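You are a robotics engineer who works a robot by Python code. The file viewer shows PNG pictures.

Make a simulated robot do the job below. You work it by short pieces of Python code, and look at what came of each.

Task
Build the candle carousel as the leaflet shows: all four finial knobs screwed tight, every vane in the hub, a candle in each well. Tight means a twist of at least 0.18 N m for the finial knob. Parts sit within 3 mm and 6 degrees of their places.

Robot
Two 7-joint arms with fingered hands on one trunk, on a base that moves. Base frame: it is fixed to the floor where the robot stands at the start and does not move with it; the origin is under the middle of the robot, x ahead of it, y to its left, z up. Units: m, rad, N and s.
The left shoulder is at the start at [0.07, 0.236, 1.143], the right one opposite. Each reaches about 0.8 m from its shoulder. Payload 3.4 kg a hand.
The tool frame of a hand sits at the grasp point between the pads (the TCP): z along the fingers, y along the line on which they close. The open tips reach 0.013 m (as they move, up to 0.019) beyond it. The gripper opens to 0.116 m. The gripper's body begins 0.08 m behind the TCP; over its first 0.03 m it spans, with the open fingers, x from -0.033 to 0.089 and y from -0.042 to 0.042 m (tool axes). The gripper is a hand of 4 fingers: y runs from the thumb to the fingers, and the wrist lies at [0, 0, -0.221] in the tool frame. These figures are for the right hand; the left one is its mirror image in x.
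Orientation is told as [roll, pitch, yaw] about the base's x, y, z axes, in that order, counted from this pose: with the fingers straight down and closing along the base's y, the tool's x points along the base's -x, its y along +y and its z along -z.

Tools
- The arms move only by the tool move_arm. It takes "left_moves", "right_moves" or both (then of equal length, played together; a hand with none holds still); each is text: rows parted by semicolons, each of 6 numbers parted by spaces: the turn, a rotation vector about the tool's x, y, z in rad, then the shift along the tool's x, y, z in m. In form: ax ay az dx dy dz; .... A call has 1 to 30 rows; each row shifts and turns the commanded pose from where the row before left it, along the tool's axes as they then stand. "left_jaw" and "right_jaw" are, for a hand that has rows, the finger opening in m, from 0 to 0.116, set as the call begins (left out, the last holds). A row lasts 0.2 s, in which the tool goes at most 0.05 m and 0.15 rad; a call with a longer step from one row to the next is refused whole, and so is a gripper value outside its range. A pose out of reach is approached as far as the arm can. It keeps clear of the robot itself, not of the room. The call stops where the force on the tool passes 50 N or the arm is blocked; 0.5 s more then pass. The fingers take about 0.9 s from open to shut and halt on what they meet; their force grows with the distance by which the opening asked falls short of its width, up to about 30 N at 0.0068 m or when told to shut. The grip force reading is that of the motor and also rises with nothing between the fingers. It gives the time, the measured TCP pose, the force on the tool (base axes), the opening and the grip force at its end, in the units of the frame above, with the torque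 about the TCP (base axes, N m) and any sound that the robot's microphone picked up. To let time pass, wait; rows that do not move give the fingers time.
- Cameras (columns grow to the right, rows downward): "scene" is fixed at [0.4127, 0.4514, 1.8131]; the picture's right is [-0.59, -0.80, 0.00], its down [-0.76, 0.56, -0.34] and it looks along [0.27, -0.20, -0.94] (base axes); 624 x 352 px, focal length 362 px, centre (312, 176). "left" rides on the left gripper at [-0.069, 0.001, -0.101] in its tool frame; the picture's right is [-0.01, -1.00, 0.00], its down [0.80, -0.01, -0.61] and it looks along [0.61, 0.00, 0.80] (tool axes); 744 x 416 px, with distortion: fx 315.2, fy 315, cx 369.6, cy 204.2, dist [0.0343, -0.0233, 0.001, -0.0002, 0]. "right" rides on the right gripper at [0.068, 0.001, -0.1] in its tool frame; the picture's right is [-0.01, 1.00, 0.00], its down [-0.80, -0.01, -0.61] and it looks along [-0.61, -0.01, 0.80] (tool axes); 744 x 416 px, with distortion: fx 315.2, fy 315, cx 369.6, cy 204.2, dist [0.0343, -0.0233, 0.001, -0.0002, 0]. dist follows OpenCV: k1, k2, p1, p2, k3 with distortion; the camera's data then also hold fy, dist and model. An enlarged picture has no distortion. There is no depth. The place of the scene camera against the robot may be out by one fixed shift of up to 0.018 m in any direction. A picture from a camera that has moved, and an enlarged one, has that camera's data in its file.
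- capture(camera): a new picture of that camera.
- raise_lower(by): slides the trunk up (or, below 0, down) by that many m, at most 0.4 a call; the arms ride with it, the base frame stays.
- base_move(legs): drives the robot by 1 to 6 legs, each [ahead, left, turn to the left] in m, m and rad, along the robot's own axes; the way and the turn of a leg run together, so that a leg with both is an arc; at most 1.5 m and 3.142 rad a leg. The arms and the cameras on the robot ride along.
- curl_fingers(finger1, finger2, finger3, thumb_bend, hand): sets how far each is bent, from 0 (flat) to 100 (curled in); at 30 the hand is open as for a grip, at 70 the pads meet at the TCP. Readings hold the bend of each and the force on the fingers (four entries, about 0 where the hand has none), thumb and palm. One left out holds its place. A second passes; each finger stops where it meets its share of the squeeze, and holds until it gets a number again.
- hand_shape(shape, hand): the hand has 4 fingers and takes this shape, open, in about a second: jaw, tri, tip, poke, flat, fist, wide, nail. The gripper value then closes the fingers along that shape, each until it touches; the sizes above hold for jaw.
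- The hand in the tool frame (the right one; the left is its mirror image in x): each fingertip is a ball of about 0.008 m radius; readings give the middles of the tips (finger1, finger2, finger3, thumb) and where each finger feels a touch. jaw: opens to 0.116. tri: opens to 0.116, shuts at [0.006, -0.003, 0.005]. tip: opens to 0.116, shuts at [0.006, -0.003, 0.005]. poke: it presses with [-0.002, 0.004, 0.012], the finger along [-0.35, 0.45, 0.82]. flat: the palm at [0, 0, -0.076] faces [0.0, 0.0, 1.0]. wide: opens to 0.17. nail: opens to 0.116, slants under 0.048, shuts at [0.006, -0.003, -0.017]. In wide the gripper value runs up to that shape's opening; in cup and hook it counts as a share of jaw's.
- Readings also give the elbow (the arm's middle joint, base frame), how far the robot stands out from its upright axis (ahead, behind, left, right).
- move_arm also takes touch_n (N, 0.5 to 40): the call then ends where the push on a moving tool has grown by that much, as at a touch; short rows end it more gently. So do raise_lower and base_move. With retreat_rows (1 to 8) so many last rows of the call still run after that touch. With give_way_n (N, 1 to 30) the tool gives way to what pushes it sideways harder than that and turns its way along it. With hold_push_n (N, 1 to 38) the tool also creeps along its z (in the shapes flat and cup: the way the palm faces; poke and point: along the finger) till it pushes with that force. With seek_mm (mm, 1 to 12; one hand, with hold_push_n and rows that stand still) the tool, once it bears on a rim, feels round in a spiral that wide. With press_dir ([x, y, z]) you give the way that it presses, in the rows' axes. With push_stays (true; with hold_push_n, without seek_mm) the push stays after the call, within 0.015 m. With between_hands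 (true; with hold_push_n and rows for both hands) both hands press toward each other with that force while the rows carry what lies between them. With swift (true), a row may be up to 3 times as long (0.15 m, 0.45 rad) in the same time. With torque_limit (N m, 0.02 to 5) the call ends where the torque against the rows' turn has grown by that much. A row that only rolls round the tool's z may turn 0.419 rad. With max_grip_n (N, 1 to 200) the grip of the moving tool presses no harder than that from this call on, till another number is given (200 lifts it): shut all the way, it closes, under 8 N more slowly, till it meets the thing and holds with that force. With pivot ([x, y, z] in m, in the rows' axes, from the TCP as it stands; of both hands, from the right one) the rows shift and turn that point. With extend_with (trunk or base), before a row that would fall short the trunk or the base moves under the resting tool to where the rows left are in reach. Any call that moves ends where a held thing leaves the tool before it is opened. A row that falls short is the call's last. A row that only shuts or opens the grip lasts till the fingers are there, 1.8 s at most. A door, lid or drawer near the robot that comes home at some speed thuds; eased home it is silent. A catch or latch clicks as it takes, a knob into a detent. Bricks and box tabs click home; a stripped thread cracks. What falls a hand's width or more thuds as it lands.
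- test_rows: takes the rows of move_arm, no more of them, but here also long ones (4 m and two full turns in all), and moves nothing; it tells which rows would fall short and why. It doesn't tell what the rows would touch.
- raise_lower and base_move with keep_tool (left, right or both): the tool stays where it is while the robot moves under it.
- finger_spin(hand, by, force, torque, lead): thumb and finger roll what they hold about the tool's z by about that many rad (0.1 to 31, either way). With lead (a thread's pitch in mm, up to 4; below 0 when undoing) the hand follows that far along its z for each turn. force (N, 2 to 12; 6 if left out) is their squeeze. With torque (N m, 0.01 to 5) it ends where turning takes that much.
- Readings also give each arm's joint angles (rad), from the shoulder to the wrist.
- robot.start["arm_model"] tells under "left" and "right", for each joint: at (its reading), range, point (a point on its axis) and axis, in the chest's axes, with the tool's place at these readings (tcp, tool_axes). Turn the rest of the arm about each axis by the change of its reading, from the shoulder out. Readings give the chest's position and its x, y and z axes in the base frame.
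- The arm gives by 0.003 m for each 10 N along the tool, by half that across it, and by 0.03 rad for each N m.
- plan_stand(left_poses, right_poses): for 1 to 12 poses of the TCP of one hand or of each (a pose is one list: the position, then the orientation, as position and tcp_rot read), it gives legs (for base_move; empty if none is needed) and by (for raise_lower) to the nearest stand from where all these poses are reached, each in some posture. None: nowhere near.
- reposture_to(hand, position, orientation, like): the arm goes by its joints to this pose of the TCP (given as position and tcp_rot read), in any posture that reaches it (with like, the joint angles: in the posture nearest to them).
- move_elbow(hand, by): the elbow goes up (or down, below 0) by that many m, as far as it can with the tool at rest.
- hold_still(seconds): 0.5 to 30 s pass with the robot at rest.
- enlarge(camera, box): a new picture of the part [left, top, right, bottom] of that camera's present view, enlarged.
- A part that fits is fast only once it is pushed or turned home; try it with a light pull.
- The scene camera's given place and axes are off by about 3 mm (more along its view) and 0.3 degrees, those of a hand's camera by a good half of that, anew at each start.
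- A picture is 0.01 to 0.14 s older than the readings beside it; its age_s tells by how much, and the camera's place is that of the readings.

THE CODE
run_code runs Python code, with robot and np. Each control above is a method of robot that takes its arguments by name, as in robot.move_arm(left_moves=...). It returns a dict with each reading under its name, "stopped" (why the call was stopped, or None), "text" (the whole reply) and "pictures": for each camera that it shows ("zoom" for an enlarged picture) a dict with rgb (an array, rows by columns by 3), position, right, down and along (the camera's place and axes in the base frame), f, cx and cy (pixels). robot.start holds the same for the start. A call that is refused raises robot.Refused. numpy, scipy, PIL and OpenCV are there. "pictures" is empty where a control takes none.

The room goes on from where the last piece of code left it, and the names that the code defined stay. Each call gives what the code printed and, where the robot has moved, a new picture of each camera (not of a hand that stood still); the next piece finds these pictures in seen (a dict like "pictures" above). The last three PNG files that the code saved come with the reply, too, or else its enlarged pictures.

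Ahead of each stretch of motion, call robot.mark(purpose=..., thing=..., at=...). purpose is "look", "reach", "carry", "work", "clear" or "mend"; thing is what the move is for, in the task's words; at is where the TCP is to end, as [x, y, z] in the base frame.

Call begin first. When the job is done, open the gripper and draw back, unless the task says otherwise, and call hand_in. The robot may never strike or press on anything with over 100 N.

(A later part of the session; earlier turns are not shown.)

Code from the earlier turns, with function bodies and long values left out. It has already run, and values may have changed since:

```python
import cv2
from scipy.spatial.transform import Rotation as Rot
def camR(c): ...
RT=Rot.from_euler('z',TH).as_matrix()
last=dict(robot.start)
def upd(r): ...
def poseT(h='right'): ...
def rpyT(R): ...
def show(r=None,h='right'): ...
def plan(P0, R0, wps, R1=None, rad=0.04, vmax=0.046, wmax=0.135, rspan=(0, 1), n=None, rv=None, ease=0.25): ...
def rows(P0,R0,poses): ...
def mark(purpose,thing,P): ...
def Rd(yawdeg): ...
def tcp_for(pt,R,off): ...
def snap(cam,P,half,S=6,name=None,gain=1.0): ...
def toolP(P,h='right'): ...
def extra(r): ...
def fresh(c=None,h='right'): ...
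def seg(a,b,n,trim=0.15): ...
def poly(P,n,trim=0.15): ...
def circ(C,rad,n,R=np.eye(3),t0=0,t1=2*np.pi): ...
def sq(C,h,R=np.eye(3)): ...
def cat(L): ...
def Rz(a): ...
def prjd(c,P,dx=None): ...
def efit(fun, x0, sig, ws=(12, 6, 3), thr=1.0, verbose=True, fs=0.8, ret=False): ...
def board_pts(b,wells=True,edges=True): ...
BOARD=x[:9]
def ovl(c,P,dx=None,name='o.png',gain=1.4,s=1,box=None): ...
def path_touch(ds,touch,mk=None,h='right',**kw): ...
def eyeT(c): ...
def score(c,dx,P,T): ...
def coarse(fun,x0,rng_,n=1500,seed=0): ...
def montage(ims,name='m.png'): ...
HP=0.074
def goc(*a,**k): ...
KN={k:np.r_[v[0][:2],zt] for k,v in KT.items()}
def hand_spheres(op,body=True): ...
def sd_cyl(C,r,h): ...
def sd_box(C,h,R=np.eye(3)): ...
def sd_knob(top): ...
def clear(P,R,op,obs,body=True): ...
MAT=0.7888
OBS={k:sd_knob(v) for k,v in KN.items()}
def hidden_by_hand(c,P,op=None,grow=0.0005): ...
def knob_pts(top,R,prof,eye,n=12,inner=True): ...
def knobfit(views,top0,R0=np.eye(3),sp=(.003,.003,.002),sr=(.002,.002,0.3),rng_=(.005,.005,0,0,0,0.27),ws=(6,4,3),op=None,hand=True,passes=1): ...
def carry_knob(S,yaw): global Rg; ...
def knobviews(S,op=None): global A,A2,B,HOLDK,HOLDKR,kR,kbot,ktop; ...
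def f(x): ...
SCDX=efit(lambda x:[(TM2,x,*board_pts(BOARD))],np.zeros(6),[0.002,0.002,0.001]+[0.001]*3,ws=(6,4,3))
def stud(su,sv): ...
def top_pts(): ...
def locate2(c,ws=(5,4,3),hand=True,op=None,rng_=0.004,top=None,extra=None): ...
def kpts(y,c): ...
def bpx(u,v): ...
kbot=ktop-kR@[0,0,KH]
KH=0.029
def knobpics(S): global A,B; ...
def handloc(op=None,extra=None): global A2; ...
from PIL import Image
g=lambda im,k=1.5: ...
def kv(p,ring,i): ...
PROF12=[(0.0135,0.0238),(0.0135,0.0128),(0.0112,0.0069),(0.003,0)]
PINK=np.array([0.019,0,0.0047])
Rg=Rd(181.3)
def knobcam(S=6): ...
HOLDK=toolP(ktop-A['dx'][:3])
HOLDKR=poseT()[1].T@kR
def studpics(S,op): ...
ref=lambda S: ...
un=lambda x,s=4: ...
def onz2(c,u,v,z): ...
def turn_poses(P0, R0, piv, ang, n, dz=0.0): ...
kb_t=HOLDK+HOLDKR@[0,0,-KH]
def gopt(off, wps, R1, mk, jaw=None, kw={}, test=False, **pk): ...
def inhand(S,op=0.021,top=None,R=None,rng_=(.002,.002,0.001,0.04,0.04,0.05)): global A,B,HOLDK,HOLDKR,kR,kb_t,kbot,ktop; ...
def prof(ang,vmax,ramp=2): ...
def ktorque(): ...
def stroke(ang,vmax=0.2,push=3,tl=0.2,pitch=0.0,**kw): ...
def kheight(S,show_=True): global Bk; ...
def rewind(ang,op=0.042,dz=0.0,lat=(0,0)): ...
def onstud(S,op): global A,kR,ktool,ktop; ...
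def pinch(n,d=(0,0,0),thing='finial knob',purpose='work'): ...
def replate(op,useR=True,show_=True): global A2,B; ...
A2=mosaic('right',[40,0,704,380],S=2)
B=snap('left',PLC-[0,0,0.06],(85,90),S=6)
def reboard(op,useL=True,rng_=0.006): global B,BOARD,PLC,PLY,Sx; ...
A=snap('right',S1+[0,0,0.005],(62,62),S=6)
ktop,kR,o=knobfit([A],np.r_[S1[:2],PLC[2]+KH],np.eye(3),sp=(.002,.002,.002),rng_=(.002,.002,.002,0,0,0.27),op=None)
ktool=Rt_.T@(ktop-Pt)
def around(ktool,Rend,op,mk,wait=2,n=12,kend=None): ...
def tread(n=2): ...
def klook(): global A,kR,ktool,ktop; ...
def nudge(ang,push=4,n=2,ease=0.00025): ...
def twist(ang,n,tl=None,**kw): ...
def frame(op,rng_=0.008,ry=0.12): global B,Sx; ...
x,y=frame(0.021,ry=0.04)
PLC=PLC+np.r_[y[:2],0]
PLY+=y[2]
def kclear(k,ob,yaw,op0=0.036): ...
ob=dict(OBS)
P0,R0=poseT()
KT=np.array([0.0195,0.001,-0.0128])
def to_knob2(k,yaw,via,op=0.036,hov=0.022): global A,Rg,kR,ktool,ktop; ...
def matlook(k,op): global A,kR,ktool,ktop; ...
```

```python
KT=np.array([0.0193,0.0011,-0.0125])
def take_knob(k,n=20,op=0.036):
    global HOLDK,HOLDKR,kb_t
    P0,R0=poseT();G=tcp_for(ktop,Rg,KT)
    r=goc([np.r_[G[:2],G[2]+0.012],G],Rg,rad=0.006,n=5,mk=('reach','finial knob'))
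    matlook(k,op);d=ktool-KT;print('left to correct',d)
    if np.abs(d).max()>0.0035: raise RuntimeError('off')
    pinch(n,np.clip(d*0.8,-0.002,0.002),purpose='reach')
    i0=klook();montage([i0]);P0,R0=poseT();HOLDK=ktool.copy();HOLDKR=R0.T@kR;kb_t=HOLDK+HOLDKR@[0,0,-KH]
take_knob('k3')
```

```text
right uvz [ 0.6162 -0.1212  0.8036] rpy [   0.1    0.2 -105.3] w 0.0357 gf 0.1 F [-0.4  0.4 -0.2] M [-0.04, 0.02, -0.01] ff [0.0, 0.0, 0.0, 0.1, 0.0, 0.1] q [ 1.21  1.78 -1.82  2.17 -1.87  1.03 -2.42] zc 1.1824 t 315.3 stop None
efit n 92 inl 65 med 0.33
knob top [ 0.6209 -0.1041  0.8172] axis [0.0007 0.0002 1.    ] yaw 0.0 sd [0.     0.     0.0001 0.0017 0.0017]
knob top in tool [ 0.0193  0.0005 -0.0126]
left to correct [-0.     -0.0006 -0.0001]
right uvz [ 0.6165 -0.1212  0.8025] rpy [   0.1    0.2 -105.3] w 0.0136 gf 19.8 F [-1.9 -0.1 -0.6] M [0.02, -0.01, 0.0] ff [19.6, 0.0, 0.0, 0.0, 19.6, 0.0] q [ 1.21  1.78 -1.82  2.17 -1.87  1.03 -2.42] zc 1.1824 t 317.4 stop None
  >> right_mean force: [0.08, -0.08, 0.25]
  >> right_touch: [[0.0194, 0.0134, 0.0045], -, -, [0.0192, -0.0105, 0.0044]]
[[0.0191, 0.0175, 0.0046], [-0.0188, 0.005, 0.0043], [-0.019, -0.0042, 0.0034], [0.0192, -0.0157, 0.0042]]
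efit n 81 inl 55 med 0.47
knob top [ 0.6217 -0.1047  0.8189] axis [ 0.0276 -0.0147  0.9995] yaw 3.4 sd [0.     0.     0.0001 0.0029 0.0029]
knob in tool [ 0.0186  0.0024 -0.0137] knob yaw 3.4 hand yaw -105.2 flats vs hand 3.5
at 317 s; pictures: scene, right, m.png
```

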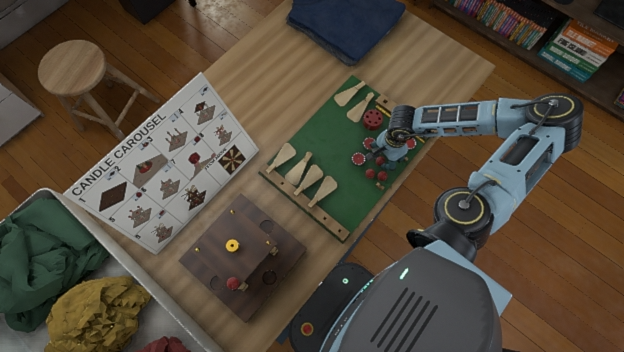

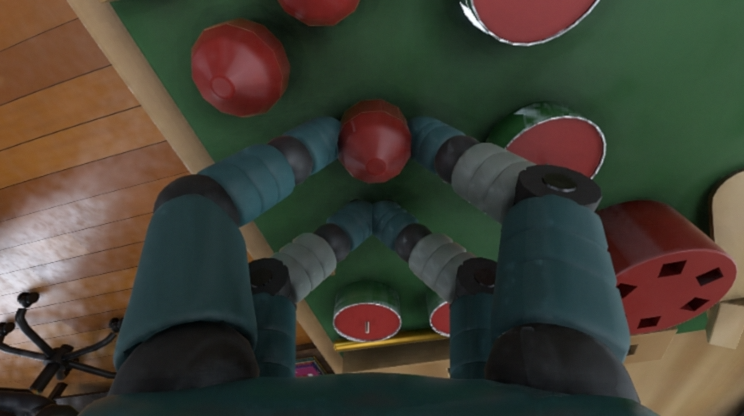

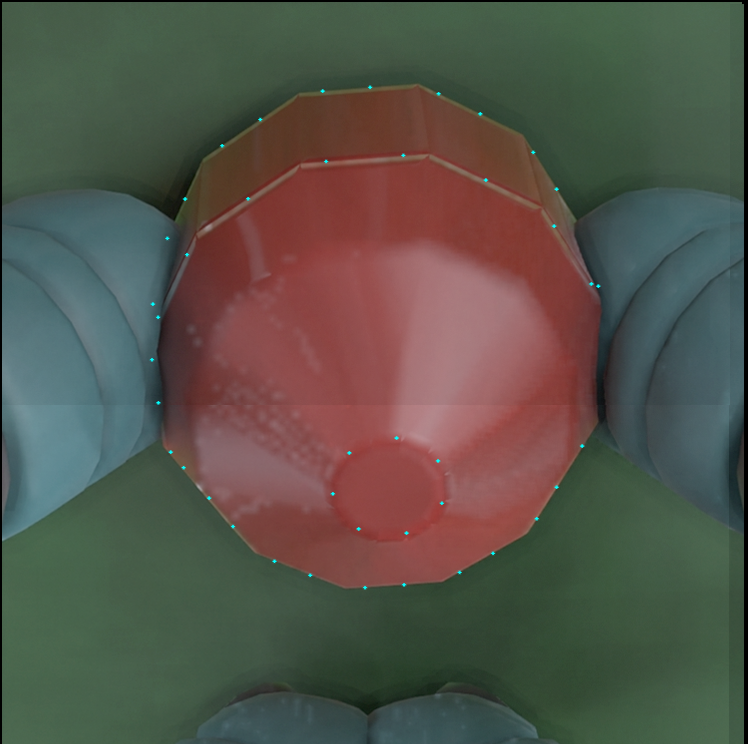

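```python
x,y=frame(0.021,rng_=0.003,ry=0.03)
BOARD[:2]+=x[:2];BOARD[3]+=x[2];PLC=PLC+np.r_[y[:2],0];PLY+=y[2];print('plate vs board',PLC[:2]-BOARD[:2],np.degrees(PLY-BOARD[3]))
def studfit(su,sv,cams=('left','scene')):
    S=stud(su,sv);S[2]=0.9433;V=[]
    for cam in cams:
        c=snap(cam,S-[0,0,0.005],(12,14) if cam!='right' else (25,25),S=6);c['dx']={'left':B['dx'],'scene':SCDX,'right':A['dx']}[cam]
        e=eyeT(c);d=(e-S)[:2];d=np.r_[-d[1],d[0],0]/np.linalg.norm(d)
        V.append((c,*cat([circ(S,0.0021,12)]+[seg(S+s*d*0.00295-[0,0,0.0015],S+s*d*0.00295-[0,0,0.011],6) for s in(1,-1)])))
    f=lambda x:[(c,c['dx'],P+x,T) for c,P,T in V]
    x=coarse(f,np.zeros(3),(.002,.002,.0003),n=600);x=efit(f,x,[.002,.002,.0003],ws=(2.5,2),verbose=False);print('stud',su,sv,S+x,'off hole',x.round(4))
    return S+x,[ovl(c,P,dx,None,s=2 if c['kind']!='right' else 1.2) for c,dx,P,T in f(x)]
ST={};ims=[]
for k in((1,-1),(1,1),(-1,-1)):
    ST[k],i=studfit(*k);ims+=i
montage(ims)
```

```text
efit n 258 inl 202 med 0.54
board moved [0.     0.0001] -0.03 left dx [-0.0002  0.0004 -0.0014 -0.0002  0.0011  0.0003]
efit n 249 inl 170 med 0.65
plate moved [0.0005 0.0001] 0.08
plate vs board [ 0.0002 -0.0015] -0.4126573564941942
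stud 1 -1 [0.807  0.3022 0.9429] off hole [ 0.0012  0.0008 -0.0004]
stud 1 1 [0.8052 0.4223 0.9428] off hole [ 0.0004  0.0009 -0.0005]
stud -1 -1 [0.6874 0.3013 0.943 ] off hole [ 0.0016  0.0008 -0.0003]
at 317 s; pictures: m.png
```

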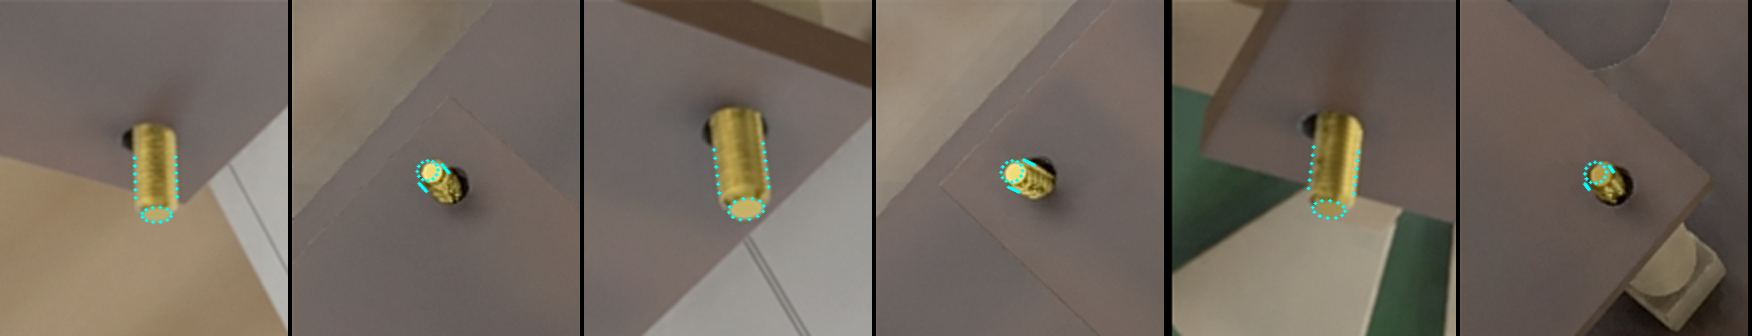

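```python
def carry2(S,yaw,via,hov=0.009):
    P0,R0=poseT();k0=P0+R0@kb_t;T=S+[0,0,hov];y0=rpyT(R0)[2]%360
    r=gopt(kb_t,[k0+[0,0,0.085]]+via+[np.r_[T[:2],0.985],T],Rd(yaw),('carry','finial knob'),rad=[0.04]+[0.08]*len(via)+[0.022],rspan=(0.08,0.92))
    inhand(S)
S2=ST[(1,-1)]
carry2(S2,318,[[0.71,0.12,0.98]])
```

```text
right uvz [0.8221 0.2917 0.9657] rpy [  0.2  -0.1 -41.8] w 0.0133 gf 19.7 F [1.3 0.2 0. ] M [-0.01, 0.01, 0.0] ff [18.9, 0.1, 0.0, 0.0, 18.7, 0.0] q [ 1.51  0.26 -1.5   1.44 -1.64  1.61 -2.8 ] zc 1.1906 t 321.5 stop None
  >> right_touch: [[0.0188, 0.0143, 0.0039], -, -, [0.0195, -0.0108, 0.0044]]
efit n 28 inl 22 med 0.5
efit n 77 inl 59 med 0.46
knob top [0.8069 0.3051 0.9806] axis [0.0208 0.0136 0.9997] yaw 67.6 sd [0.     0.     0.0001 0.0035 0.0032]
dx [-0.0031  0.0013  0.0001  0.0002  0.0001 -0.001 ] base-stud [-0.0008  0.0026  0.0087] base in tool [0.0186 0.0017 0.0154] axis in tool [-0.0103  0.0268 -0.9996]
efit n 42 inl 39 med 0.31
at 321 s; pictures: scene, right, m.png
```

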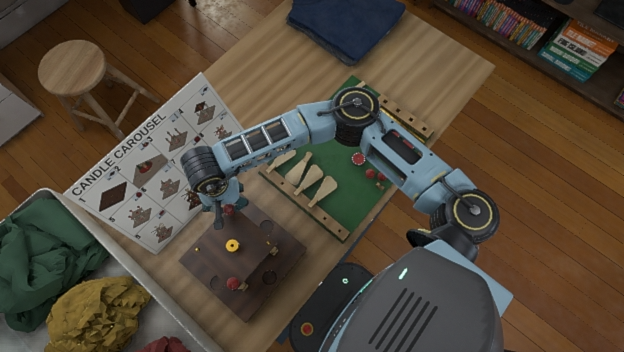

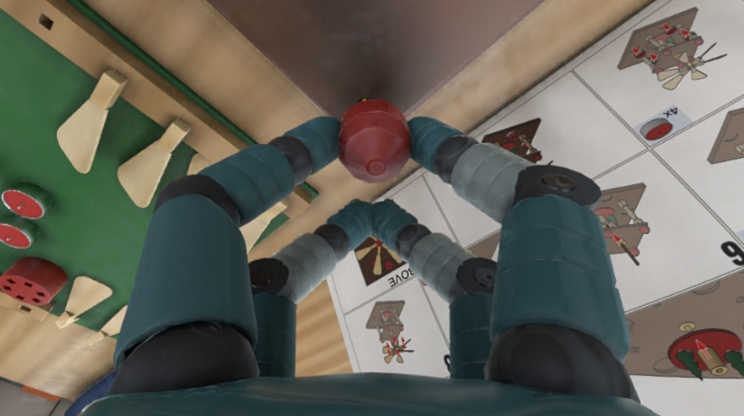

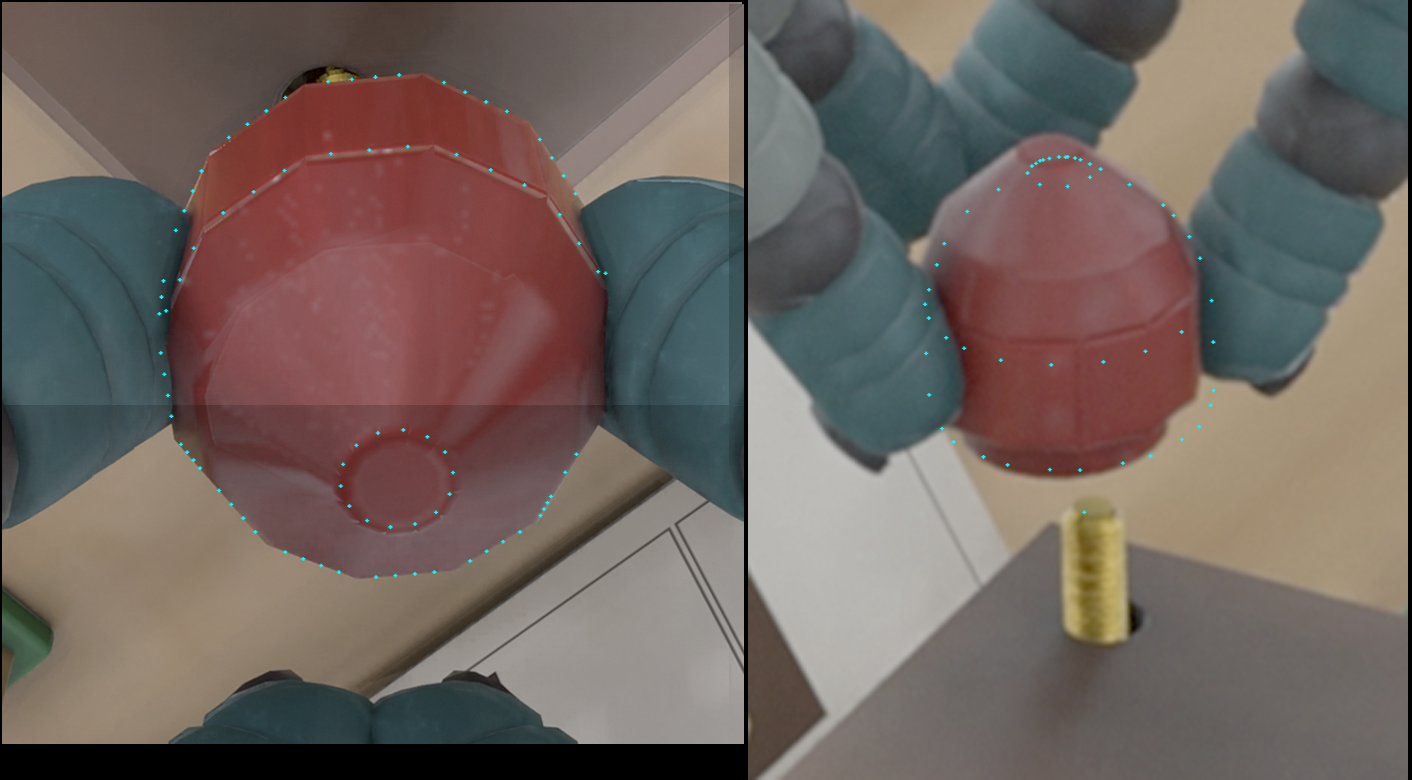

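```python
def stud_pts(S,e):
    d=(e-S)[:2];d=np.r_[-d[1],d[0],0]/np.linalg.norm(d)
    return cat([circ(S,0.0021,12)]+[seg(S+s*d*0.00295-[0,0,0.0015],S+s*d*0.00295-[0,0,0.011],6) for s in(1,-1)])
def hid_by_knob(c,P,top,grow=0.0007):
    e=eyeT(c)+c['dx'][:3];m=np.zeros(len(P),bool)
    for t in np.linspace(0,1,60):
        d=(e-P);Q=P+d/np.linalg.norm(d,axis=1)[:,None]*t*0.08;m|=sd_knob(top)(Q)<grow
    return m
def jointfit(S,op=0.021):
    global ktop,kR,kbot,kb_t,HOLDK,HOLDKR
    Bn=snap('left',S+[0,0,0.012],(34,34),S=6);Bn['dx']=B['dx'].copy()
    Sn=snap('scene',S+[0,0,0.012],(22,22),S=6);Sn['dx']=SCDX.copy()
    # B: register on the stud first
    P,T=stud_pts(S,eyeT(Bn));Rc=RT.T@camR(Bn);d0=Bn['dx'].copy()
    f=lambda x:[(Bn,d0+np.r_[Rc@[x[0],x[1],0],0,0,0],P,T)]
    x=coarse(f,np.zeros(2),(.002,.002),n=500);x=efit(f,x,[.002,.002],ws=(2.5,2),verbose=False);Bn['dx']=f(x)[0][1]
    dA=A['dx'].copy();top0=ktop.copy();R0k=kR.copy()
    # knob in B: shift knob and hand together
    Pk,Tk=knob_pts(top0,R0k,PROF12,eyeT(Bn));m=~hidden_by_hand(Bn,Pk,op,0.001);Pk,Tk=Pk[m],Tk[m]
    f=lambda x:[(Bn,Bn['dx'],Pk+Rc@[x[0],x[1],0],Tk)]
    x=coarse(f,np.zeros(2),(.004,.004),n=1500);sh=Rc@[x[0],x[1],0];top0+=sh;dA[:3]+=sh;A['dx']=dA.copy()
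    Pt_,Tt_=cat([poly(sq(PLC,HP,Rz(PLY)),70,0.01)])
    hole=min([stud(a,b) for a in(1,-1) for b in(1,-1)],key=lambda q:np.linalg.norm(q-S));hole=np.r_[hole[:2],PLC[2]]
    fixed={};kn={}
    for nm,c in(('A',A),('A2',A2),('B',Bn),('S',Sn)):
        if nm=='A2': c['dx']=dA.copy()
        P,T=Pt_,Tt_
        if nm=='A': P,T=cat([(P,T),circ(hole,0.004,36)])
        if nm=='B': P,T=cat([(P,T),stud_pts(S,eyeT(c))])
        uv=prjd(c,P,c['dx']);Hh,Ww=c['rgb'].shape[:2];m=(uv[:,0]>12)&(uv[:,1]>12)&(uv[:,0]<Ww-12)&(uv[:,1]<Hh-12)&((P-eyeT(c))@(RT.T@c['along'])>0.01)
        m&=~hidden_by_hand(c,P,op,0.002)&~hid_by_knob(c,P,top0);fixed[nm]=(c,P[m],T[m])
        if nm!='A2':
            P,T=knob_pts(top0,R0k,PROF12,eyeT(c));m=~hidden_by_hand(c,P,op,0.001);kn[nm]=(c,P[m],T[m])
    mid=top0-R0k@[0,0,0.019];dB=Bn['dx'].copy()
    def f(x):
        dd={'A':dA+np.r_[x[:3]+x[6:9],x[9:12]],'B':dB+np.r_[x[12:15],0,0,0],'S':SCDX+np.r_[x[15:18],0,0,0]};dd['A2']=dd['A'];Rr=Rot.from_rotvec(x[3:6]).as_matrix()
        return [(c,dd[n],P,T) for n,(c,P,T) in fixed.items() if len(P)>1]+[(c,dd[n],mid+x[:3]+(P-mid)@Rr.T,T@Rr.T) for n,(c,P,T) in kn.items() if len(P)>1]
    # slide along B's line of sight for the best start
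    los=(top0-eyeT(Bn));los/=np.linalg.norm(los)
    best=max((sum(score(c,dx,P,T) for c,dx,P,T in f(np.r_[los*t,np.zeros(15)])),t) for t in np.arange(-0.004,0.0041,0.0004))[1]
    x=efit(f,np.r_[los*best,np.zeros(15)],[.002]*3+[.03,.03,.05]+[.0007]*3+[.002]*3+[.0005]*3+[.0007]*3,ws=(8,5,3,2))
    kR=Rot.from_rotvec(x[3:6]).as_matrix()@R0k;ktop=mid+x[:3]+kR@[0,0,0.019];kbot=ktop-kR@[0,0,KH];o=f(x);A['dx']=o[0][1] if o[0][0] is A else dA+np.r_[x[:3]+x[6:9],x[9:12]]
    print('base - stud',(kbot-S).round(4),'axis',kR[:,2].round(3),'dxA',A['dx'])
    ims=[]
    for c,s in((A,1),(Bn,1.8),(Sn,2.7)):
        L=[(dx,P) for cc,dx,P,T in o if cc is c]
        if L:
            im=ovl(c,np.vstack([P for dx,P in L]),L[0][0],None,s=s,gain=1.7);ims.append(im[::-1,::-1] if c is Bn else im)
    montage(ims)
jointfit(S2)
```

```text
efit n 403 inl 316 med 0.38
base - stud [0.0009 0.0033 0.0101] axis [ 0.03  -0.017  0.999] dxA [-0.0015  0.0018  0.002   0.0014 -0.0003 -0.0033]
at 321 s; pictures: none, as the robot has not moved
```

View /workdir/runs/start0/m.png

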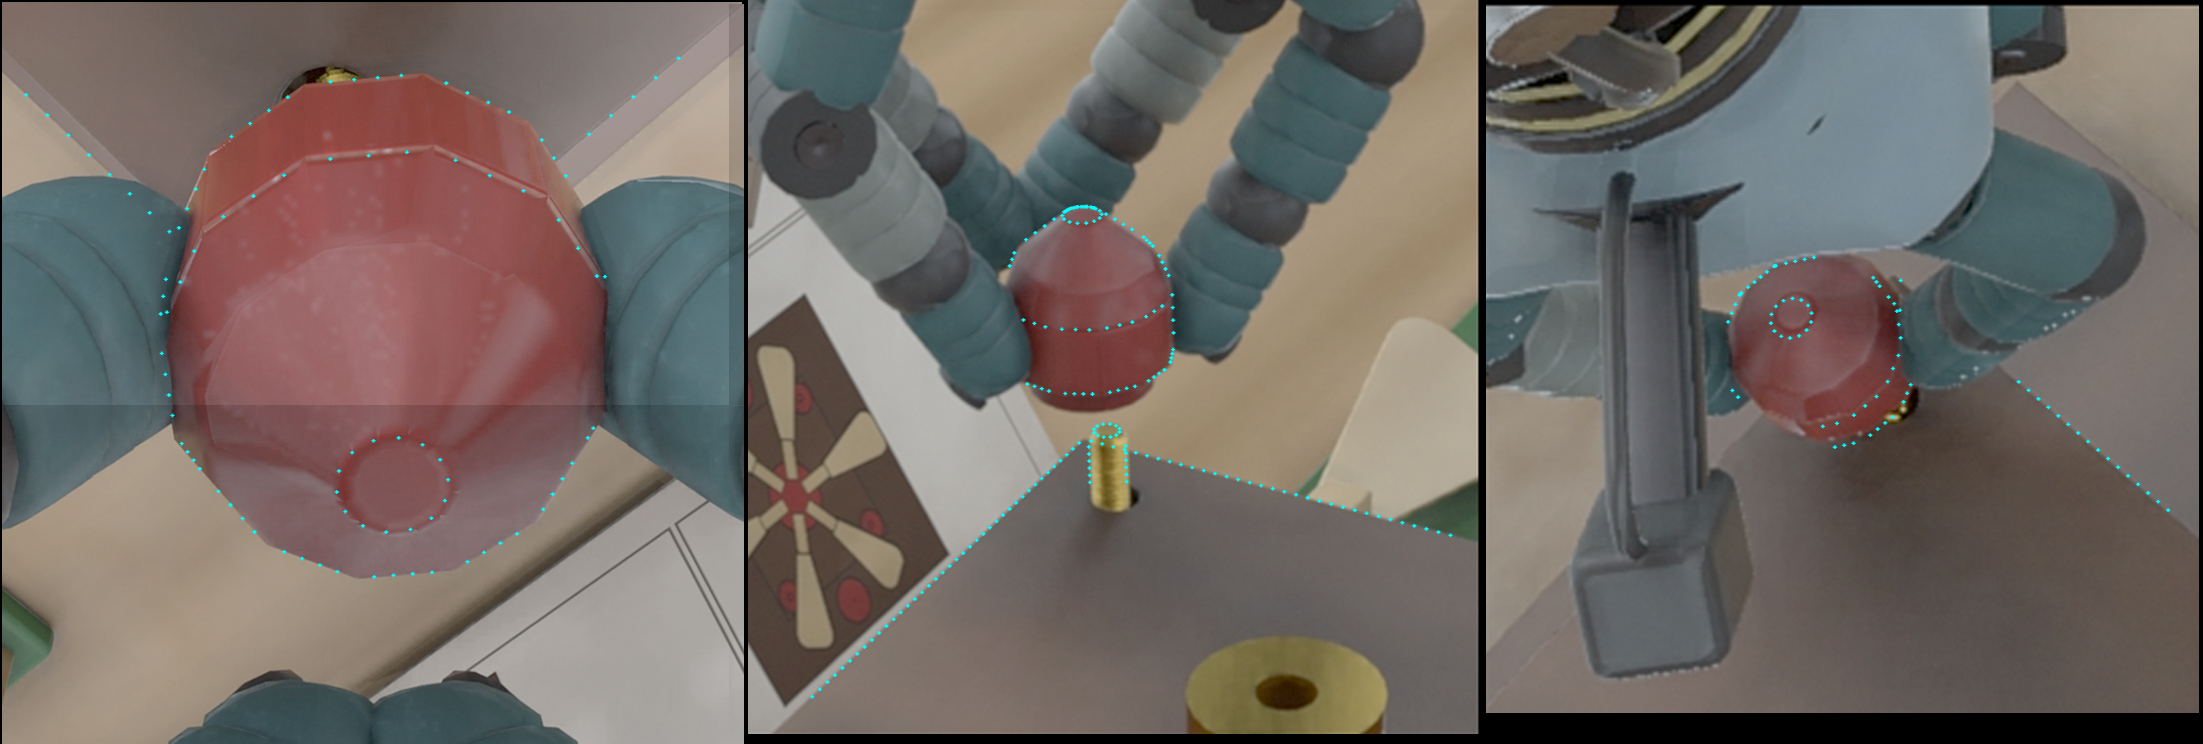

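```python
im=g(A['rgb'],2.0)
Image.fromarray(cv2.resize(im[0:200,0:460],None,fx=3,fy=3,interpolation=cv2.INTER_CUBIC)).save('a.png')
hole=np.r_[stud(1,-1)[:2],PLC[2]]
P=np.vstack([circ(hole,0.004,30)[0],circ(np.r_[S2[:2],PLC[2]],0.003,30)[0],poly(sq(PLC,HP,Rz(PLY)),70,0.01)[0],board_pts(BOARD)[0][160:]])
Image.fromarray(ovl(A,P,A['dx'],None,gain=2.0,s=3,box=[0,0,460,200])).save('b.png')
Image.fromarray(ovl(A2,P,A['dx'],None,gain=1.7,s=2,box=[300,0,1050,400])).save('c.png')
print(poseT()[0],PLC,PLY,BOARD)
```

```text
[0.822  0.2898 0.967 ] [0.7453 0.3609 0.9301] 0.008148823814826393 [0.7451 0.3624 0.8024 0.0154 0.0601 0.0062 0.0981 0.0195 0.125 ]
at 321 s; pictures: a.png, b.png, c.png
```

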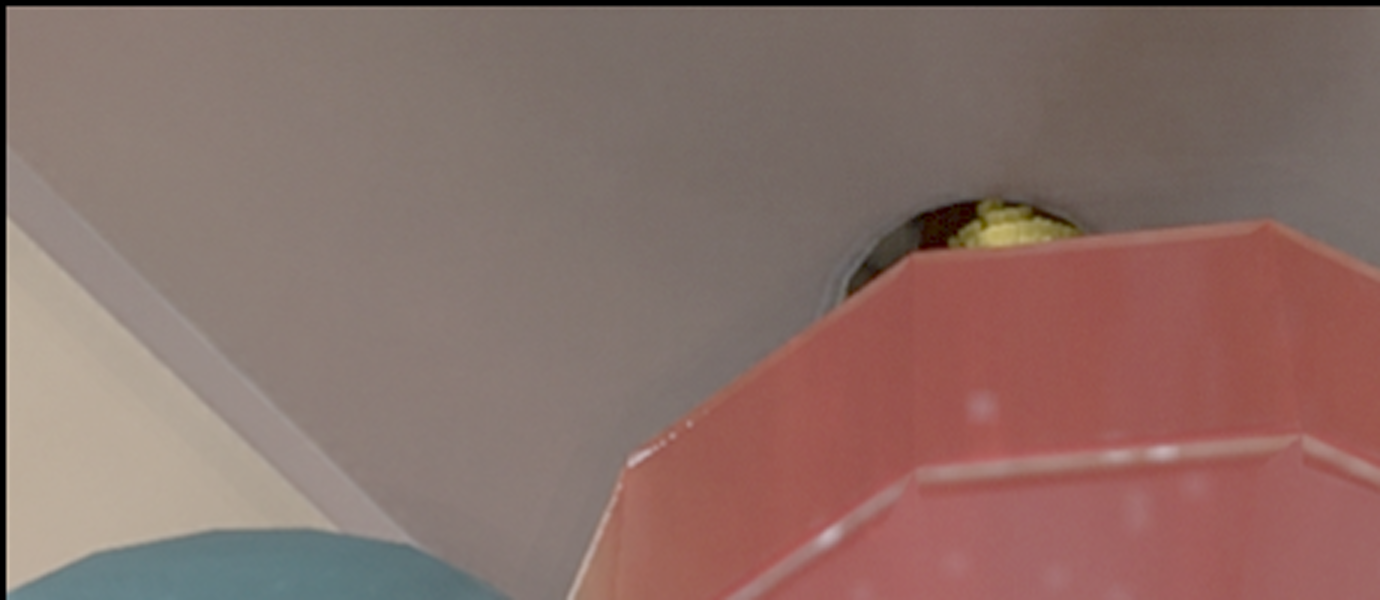

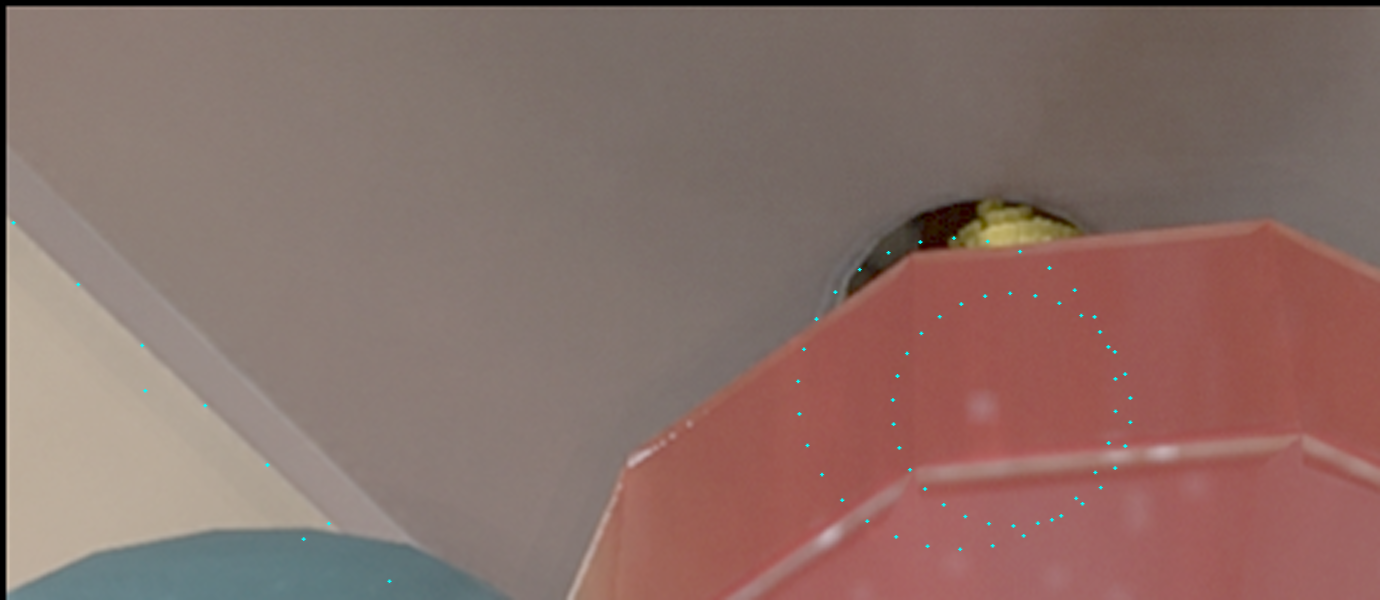

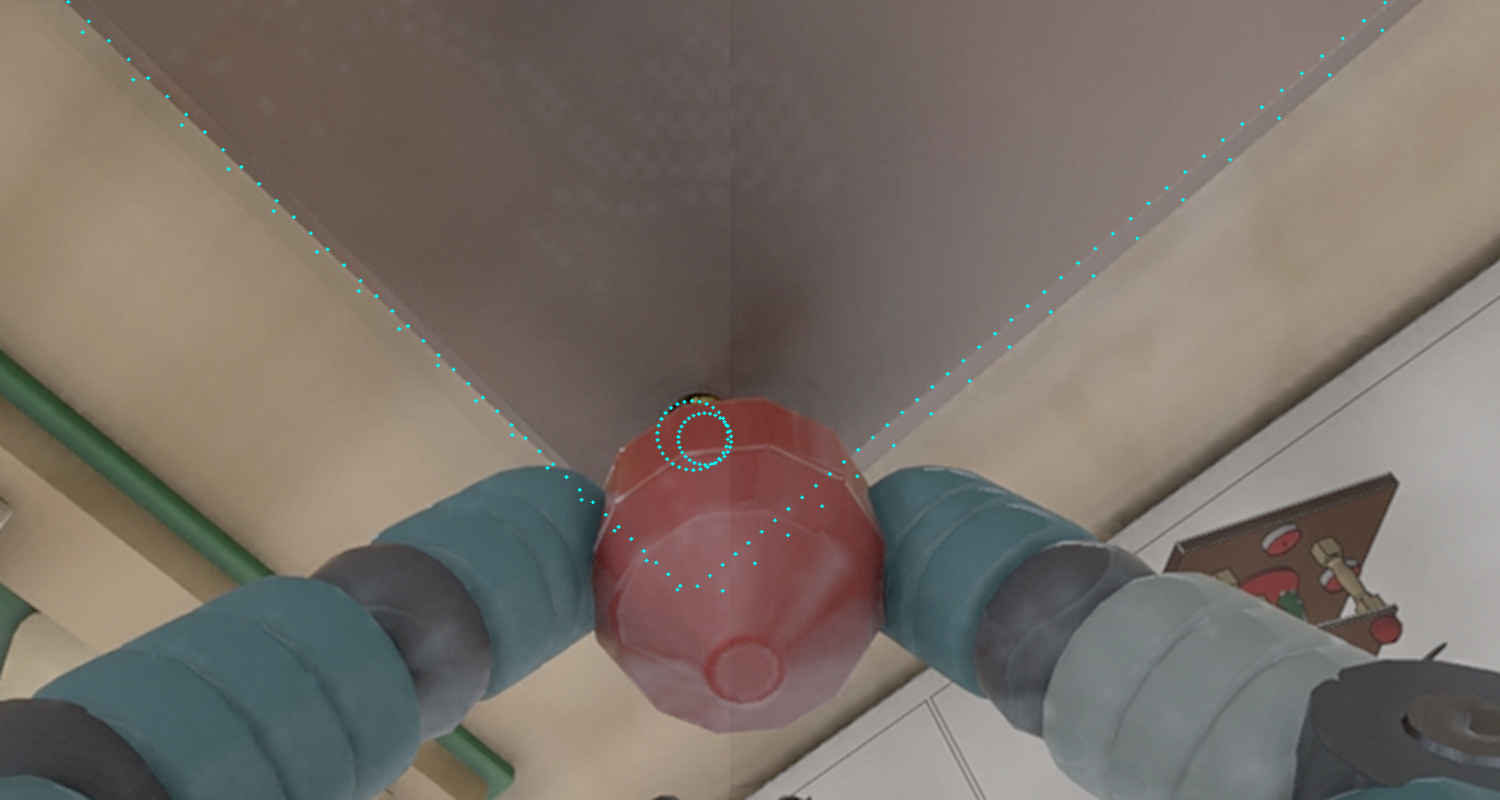

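```python
def slide_on(off):
    ds=[[-off[0]*.6,-off[1]*.6,-0.002],[-off[0],-off[1],-0.005]]+[[-off[0],-off[1],-z] for z in np.arange(0.007,off[2]+0.0145,0.00125)]
    z0=poseT()[0][2];r=path_touch(ds,3,mk=('carry','finial knob'));fresh();d=z0-poseT()[0][2]-off[2];print('sunk',round(d,4));return d
d=slide_on(np.array([0.0014,0.0023,0.0095]))
def side(S):
    c=snap('left',S+[0,0,0.002],(30,30),S=6);return cv2.resize(g(c['rgb'],1.8)[::-1,::-1],None,fx=2,fy=2,interpolation=cv2.INTER_CUBIC)
ktool=HOLDK.copy();i0=klook();montage([i0,side(S2)])
```

```text
right uvz [0.8188 0.2883 0.9462] rpy [  0.3  -0.2 -42. ] w 0.0134 gf 20.1 F [0.  0.6 1.9] M [0.06, 0.02, 0.01] ff [20.7, 0.0, 0.0, 0.1, 20.4, 0.0] q [ 1.48  0.26 -1.52  1.45 -1.66  1.58 -2.8 ] zc 1.1906 t 325.3 stop stopped in row 16 (right hand): the force on the tool changed by as much as was asked; the commanded pose now lies on the row's line, as far along as the tool got
  >> right_touch: [[0.0189, 0.0135, 0.0034], -, -, [0.0188, -0.0116, 0.0042]]
  >> stopped in row 16 (right hand): the force on the tool changed by as much as was asked; the commanded pose now lies on the row's line, as far along as the tool got
sunk 0.0093
efit n 82 inl 56 med 0.44
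knob top [0.8068 0.3018 0.9615] axis [ 0.0145 -0.0346  0.9993] yaw 68.1 sd [0.     0.     0.0001 0.0028 0.0029]
knob in tool [ 0.0176  0.0015 -0.0134] knob yaw 68.1 hand yaw -41.8 flats vs hand 4.8
at 325 s; pictures: scene, right, m.png
```

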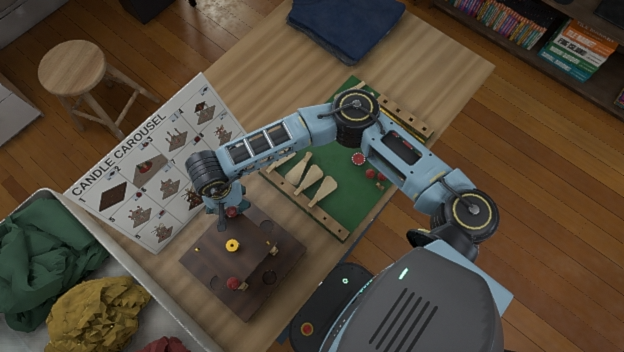

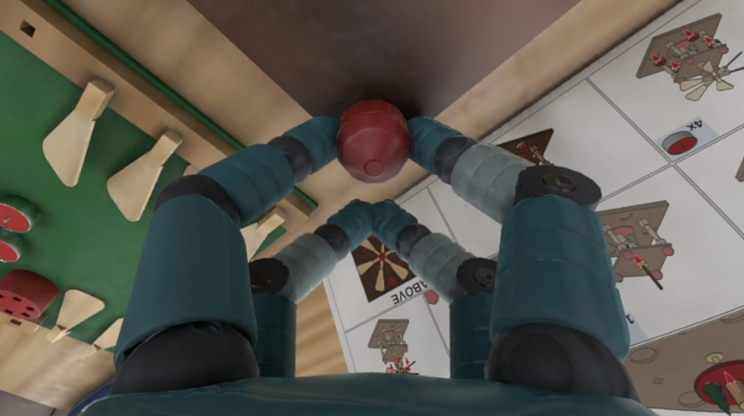

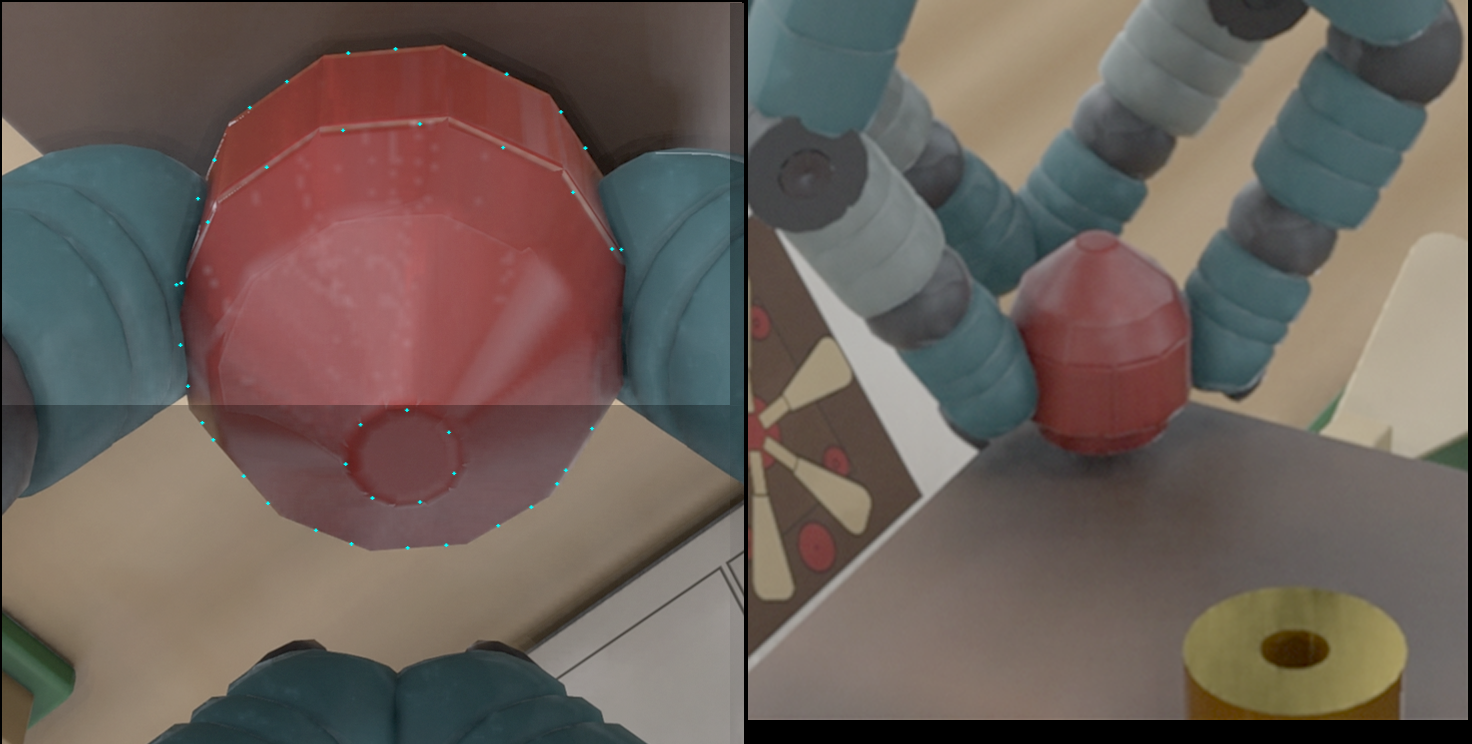

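```python
def kmid():
    P0,R0=poseT();ax=R0.T@kR[:,2];return ktool+ax*((0.0042-ktool[2])/ax[2])
PIV=np.r_[kmid()[:2],0.005];print(PIV)
r=stroke(2.8,vmax=0.148,tl=0.12,push=3)
kR=poseT()[1]@HOLDKR;i0=klook();print('mid',kmid());montage([i0,side(S2)])
```

```text
[0.0182 0.0017 0.005 ]
right uvz [0.7898 0.3109 0.9471] rpy [ -0.1   0.1 157.7] w 0.0134 gf 19.7 F [-0.4 -0.2  1.7] M [-0.04, -0.03, 0.03] ff [19.7, 0.0, 0.0, 0.0, 19.5, 0.1] q [ 1.41  0.23 -1.45  1.53 -1.73  1.64  0.1 ] zc 1.1906 t 330.0 stop None
  >> right_touch: [[0.0186, 0.0131, 0.0039], -, -, [0.0191, -0.012, 0.0039]]
torque about knob 0.037 [[0.0187, 0.0172, 0.004], [-0.0188, 0.005, 0.0043], [-0.019, -0.0042, 0.0034], [0.0196, -0.0168, 0.0033]]
efit n 86 inl 53 med 0.46
knob top [0.8071 0.3045 0.9615] axis [-0.0041  0.0007  1.    ] yaw -90.6 sd [0.     0.     0.0001 0.0033 0.0032]
knob in tool [ 0.0183  0.0012 -0.0141] knob yaw -90.6 hand yaw 157.8 flats vs hand 6.6
mid [0.0184 0.0013 0.0042]
at 330 s; pictures: scene, right, m.png
```

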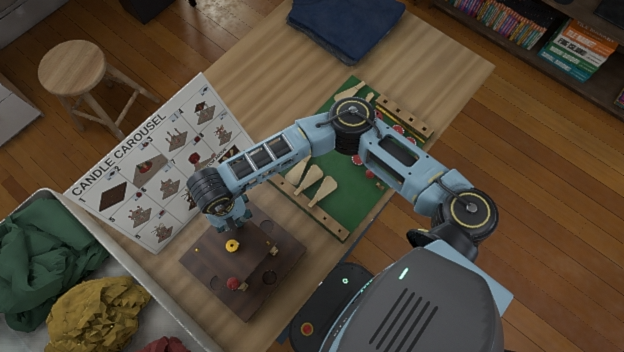

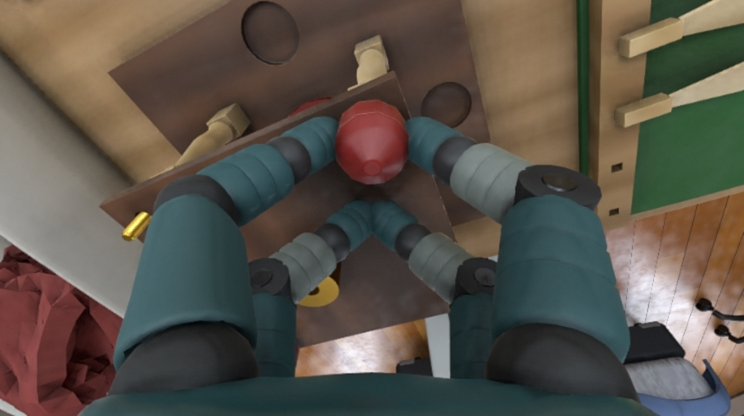

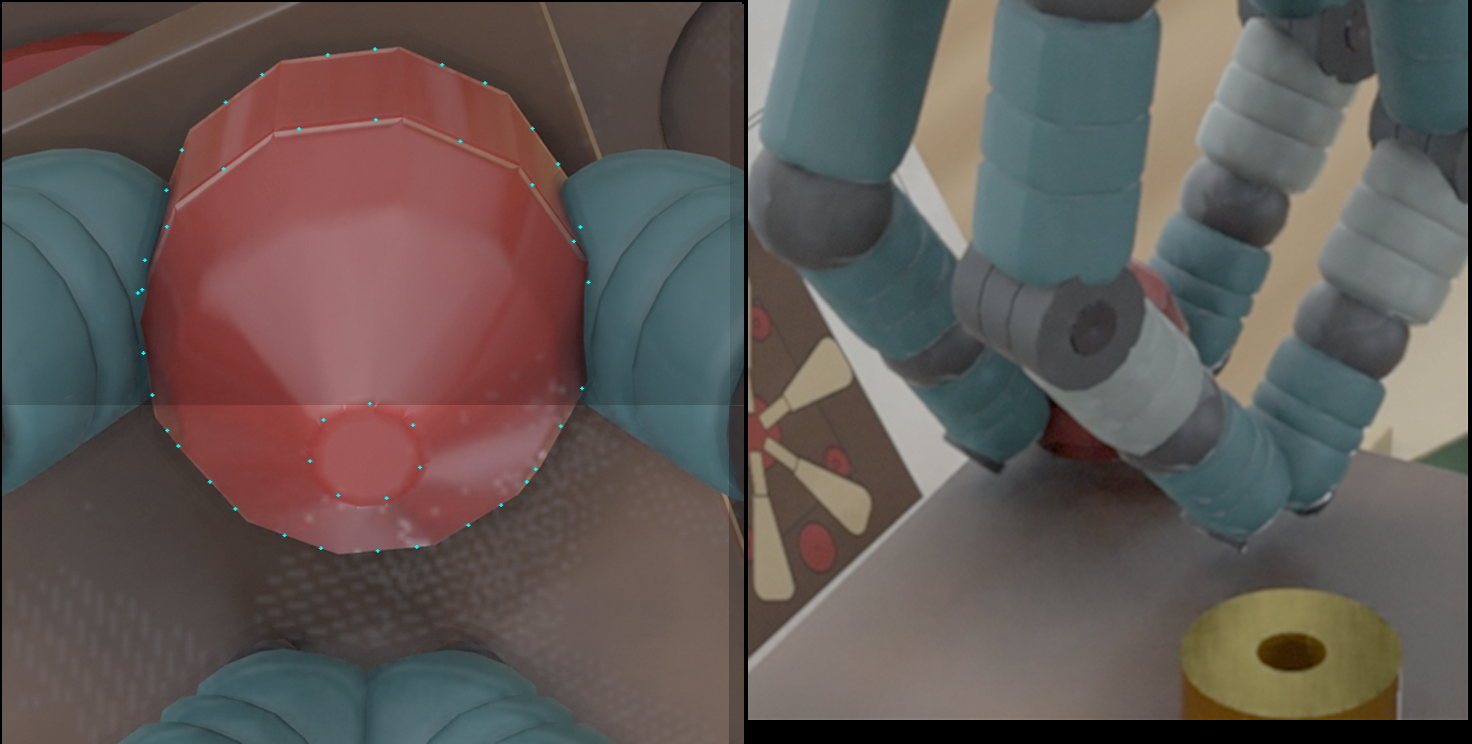

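```python
def klook(op=0.021,yawrng=0.27):
    global A,ktop,kR,ktool
    A=knobcam();A['dx']=None;P0,R0=poseT()
    ktop,kR,o=knobfit([A],P0+R0@ktool,Rz(np.radians(rpyT(R0)[2]+15)),sp=(.002,.002,.001),sr=(.02,.02,.3),rng_=(.002,.002,.0015,0,0,yawrng),op=op)
    ktool=R0.T@(ktop-P0);ky=np.degrees(np.arctan2(kR[1,0],kR[0,0]));lag=(ky-rpyT(R0)[2])%30-15
    print('knob in tool',ktool,'hand yaw',rpyT(R0)[2].round(1),'flats vs hand',round(lag,1));globals()['LAG']=lag
    return ovl(A,o[0][2][::2],None,None)
def q7(): return last['right_joint angles'][6]
TURNED=2.8
def half(ang,push=0,tl=0.12):
    global PIV,TURNED
    y0=rpyT(poseT()[1])[2];r=stroke(ang,vmax=0.148,tl=tl,push=push,pitch=0 if push else 0.001);TURNED+=np.radians((y0-rpyT(poseT()[1])[2])%360)
    im=klook();m=kmid();print('turns',round(TURNED/2/np.pi,2),'mid',m)
    if r['stopped'] or abs(m[0]-0.019)>0.0018:
        montage([im]);raise RuntimeError('look')
    PIV=np.r_[m[0],min(m[1],0.0015),0.005];return im
def regrip(ang,n=20):
    global PIV,ktool
    r=rewind(ang,dz=-0.0127-ktool[2]);ktool=KT.copy();im=klook(0.042);d=ktool-KT
    if np.abs(d).max()>0.004: montage([im]);raise RuntimeError('off')
    pinch(n,np.clip(d,-0.0025,0.0025));ktool=KT.copy();im=klook();m=kmid();PIV=np.r_[m[0],min(m[1],0.0015),0.005];return im
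ims=[half(2.8,push=3)]
ims.append(regrip(5.6));ims.append(half(2.8));ims.append(half(2.8))
montage([cv2.resize(i,None,fx=.6,fy=.6) for i in ims+[side(S2)]])
```

```text
right uvz [0.8236 0.2999 0.9456] rpy [-0.2  0.1 -3. ] w 0.0134 gf 19.9 F [0.5 0.7 1.5] M [-0.01, 0.04, 0.07] ff [20.0, 0.0, 0.0, 0.0, 19.5, 0.1] q [ 1.32  0.19 -1.31  1.39 -1.86  1.72  2.76] zc 1.1906 t 334.9 stop None
  >> right_touch: [[0.0193, 0.0135, 0.0035], -, -, [0.0187, -0.012, 0.0034]]
torque about knob 0.084 [[0.0187, 0.0172, 0.004], [-0.0188, 0.005, 0.0043], [-0.019, -0.0042, 0.0034], [0.0196, -0.0168, 0.0033]]
efit n 88 inl 49 med 0.84
knob top [0.8074 0.3009 0.9607] axis [-0.0042 -0.0174  0.9998] yaw 18.6 sd [0.0001 0.     0.0001 0.0032 0.0028]
knob in tool [ 0.0184  0.0008 -0.0141] hand yaw -2.9 flats vs hand 6.6
turns 0.89 mid [0.0183 0.0013 0.0042]
right uvz [0.8186 0.2883 0.9469] rpy [  0.2   0.1 -42. ] w 0.0428 gf 0.1 F [-1.2 -0.2  0.1] M [0.01, 0.01, 0.02] ff [0.0, 0.0, 0.0, 0.0, 0.1, 0.1] q [ 1.5   0.27 -1.54  1.46 -1.65  1.57 -2.8 ] zc 1.1906 t 340.4 stop None
efit n 88 inl 62 med 0.63
knob top [0.8068 0.301  0.9615] axis [-0.0002 -0.0187  0.9998] yaw -40.1 sd [0.     0.     0.0001 0.0028 0.0029]
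knob in tool [ 0.0177  0.0023 -0.0132] hand yaw -41.9 flats vs hand -13.2
right uvz [0.8192 0.2875 0.9471] rpy [  0.2   0.1 -42. ] w 0.0164 gf 19.8 F [-1.7  0.8 -0.6] M [0.0, -0.05, 0.01] ff [18.2, 0.0, 0.0, 0.0, 18.1, 0.0] q [ 1.5   0.27 -1.54  1.45 -1.65  1.56 -2.8 ] zc 1.1906 t 342.7 stop None
  >> right_mean force: [-0.08, -0.16, 0.03]
  >> right_touch: [[0.0193, 0.014, 0.0032], -, -, [0.0177, -0.011, 0.0048]]
[[0.019, 0.0187, 0.0038], [-0.0191, 0.0104, 0.0024], [-0.0195, 0.0003, 0.0014], [0.0197, -0.0161, 0.004]]
efit n 80 inl 61 med 0.5
knob top [0.8061 0.3012 0.9615] axis [ 0.0007 -0.0131  0.9999] yaw -38.5 sd [0.     0.     0.0001 0.0028 0.003 ]
knob in tool [ 0.0201  0.0023 -0.014 ] hand yaw -42.1 flats vs hand -11.5
right uvz [0.788  0.3114 0.9464] rpy [ -0.3   0.2 157.4] w 0.0164 gf 20.0 F [ 0.2 -0.1  0.9] M [-0.02, 0.0, -0.01] ff [18.4, 0.1, 0.0, 0.0, 18.4, 0.0] q [ 1.43  0.24 -1.48  1.54 -1.71  1.62  0.11] zc 1.1906 t 347.5 stop None
  >> right_touch: [[0.0193, 0.014, 0.0035], -, -, [0.0174, -0.0107, 0.004]]
torque about knob -0.009 [[0.019, 0.0187, 0.0038], [-0.0191, 0.0104, 0.0024], [-0.0195, 0.0003, 0.0014], [0.0176, -0.0161, 0.0043]]
efit n 82 inl 58 med 0.47
knob top [0.8058 0.3038 0.961 ] axis [-0.0078 -0.0093  0.9999] yaw 162.4 sd [0.     0.     0.0001 0.0032 0.003 ]
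knob in tool [ 0.0202  0.0023 -0.014 ] hand yaw 157.5 flats vs hand -10.1
turns 1.34 mid [0.0202 0.0022 0.0042]
right uvz [0.8269 0.2993 0.946 ] rpy [ 0.3 -0.  -3.1] w 0.0166 gf 19.7 F [-1.1  1.1 -0.3] M [0.04, -0.01, -0.04] ff [20.0, 0.0, 0.1, 0.1, 18.8, 0.0] q [ 1.34  0.2  -1.33  1.39 -1.83  1.7   2.76] zc 1.1898 t 352.2 stop None
  >> right_touch: [[0.02, 0.0138, 0.0037], -, -, [0.018, -0.0109, 0.0033]]
torque about knob -0.021 [[0.019, 0.0187, 0.0038], [-0.0191, 0.0104, 0.0024], [-0.0195, 0.0003, 0.0014], [0.0176, -0.0161, 0.0043]]
efit n 81 inl 52 med 0.7
knob top [0.8079 0.3009 0.9613] axis [-0.0018 -0.0078  1.    ] yaw 2.2 sd [0.0001 0.     0.0001 0.0032 0.003 ]
knob in tool [ 0.0203  0.002  -0.0139] hand yaw -3.1 flats vs hand -9.8
turns 1.78 mid [0.0203 0.0021 0.0042]
at 352 s; pictures: scene, right
```

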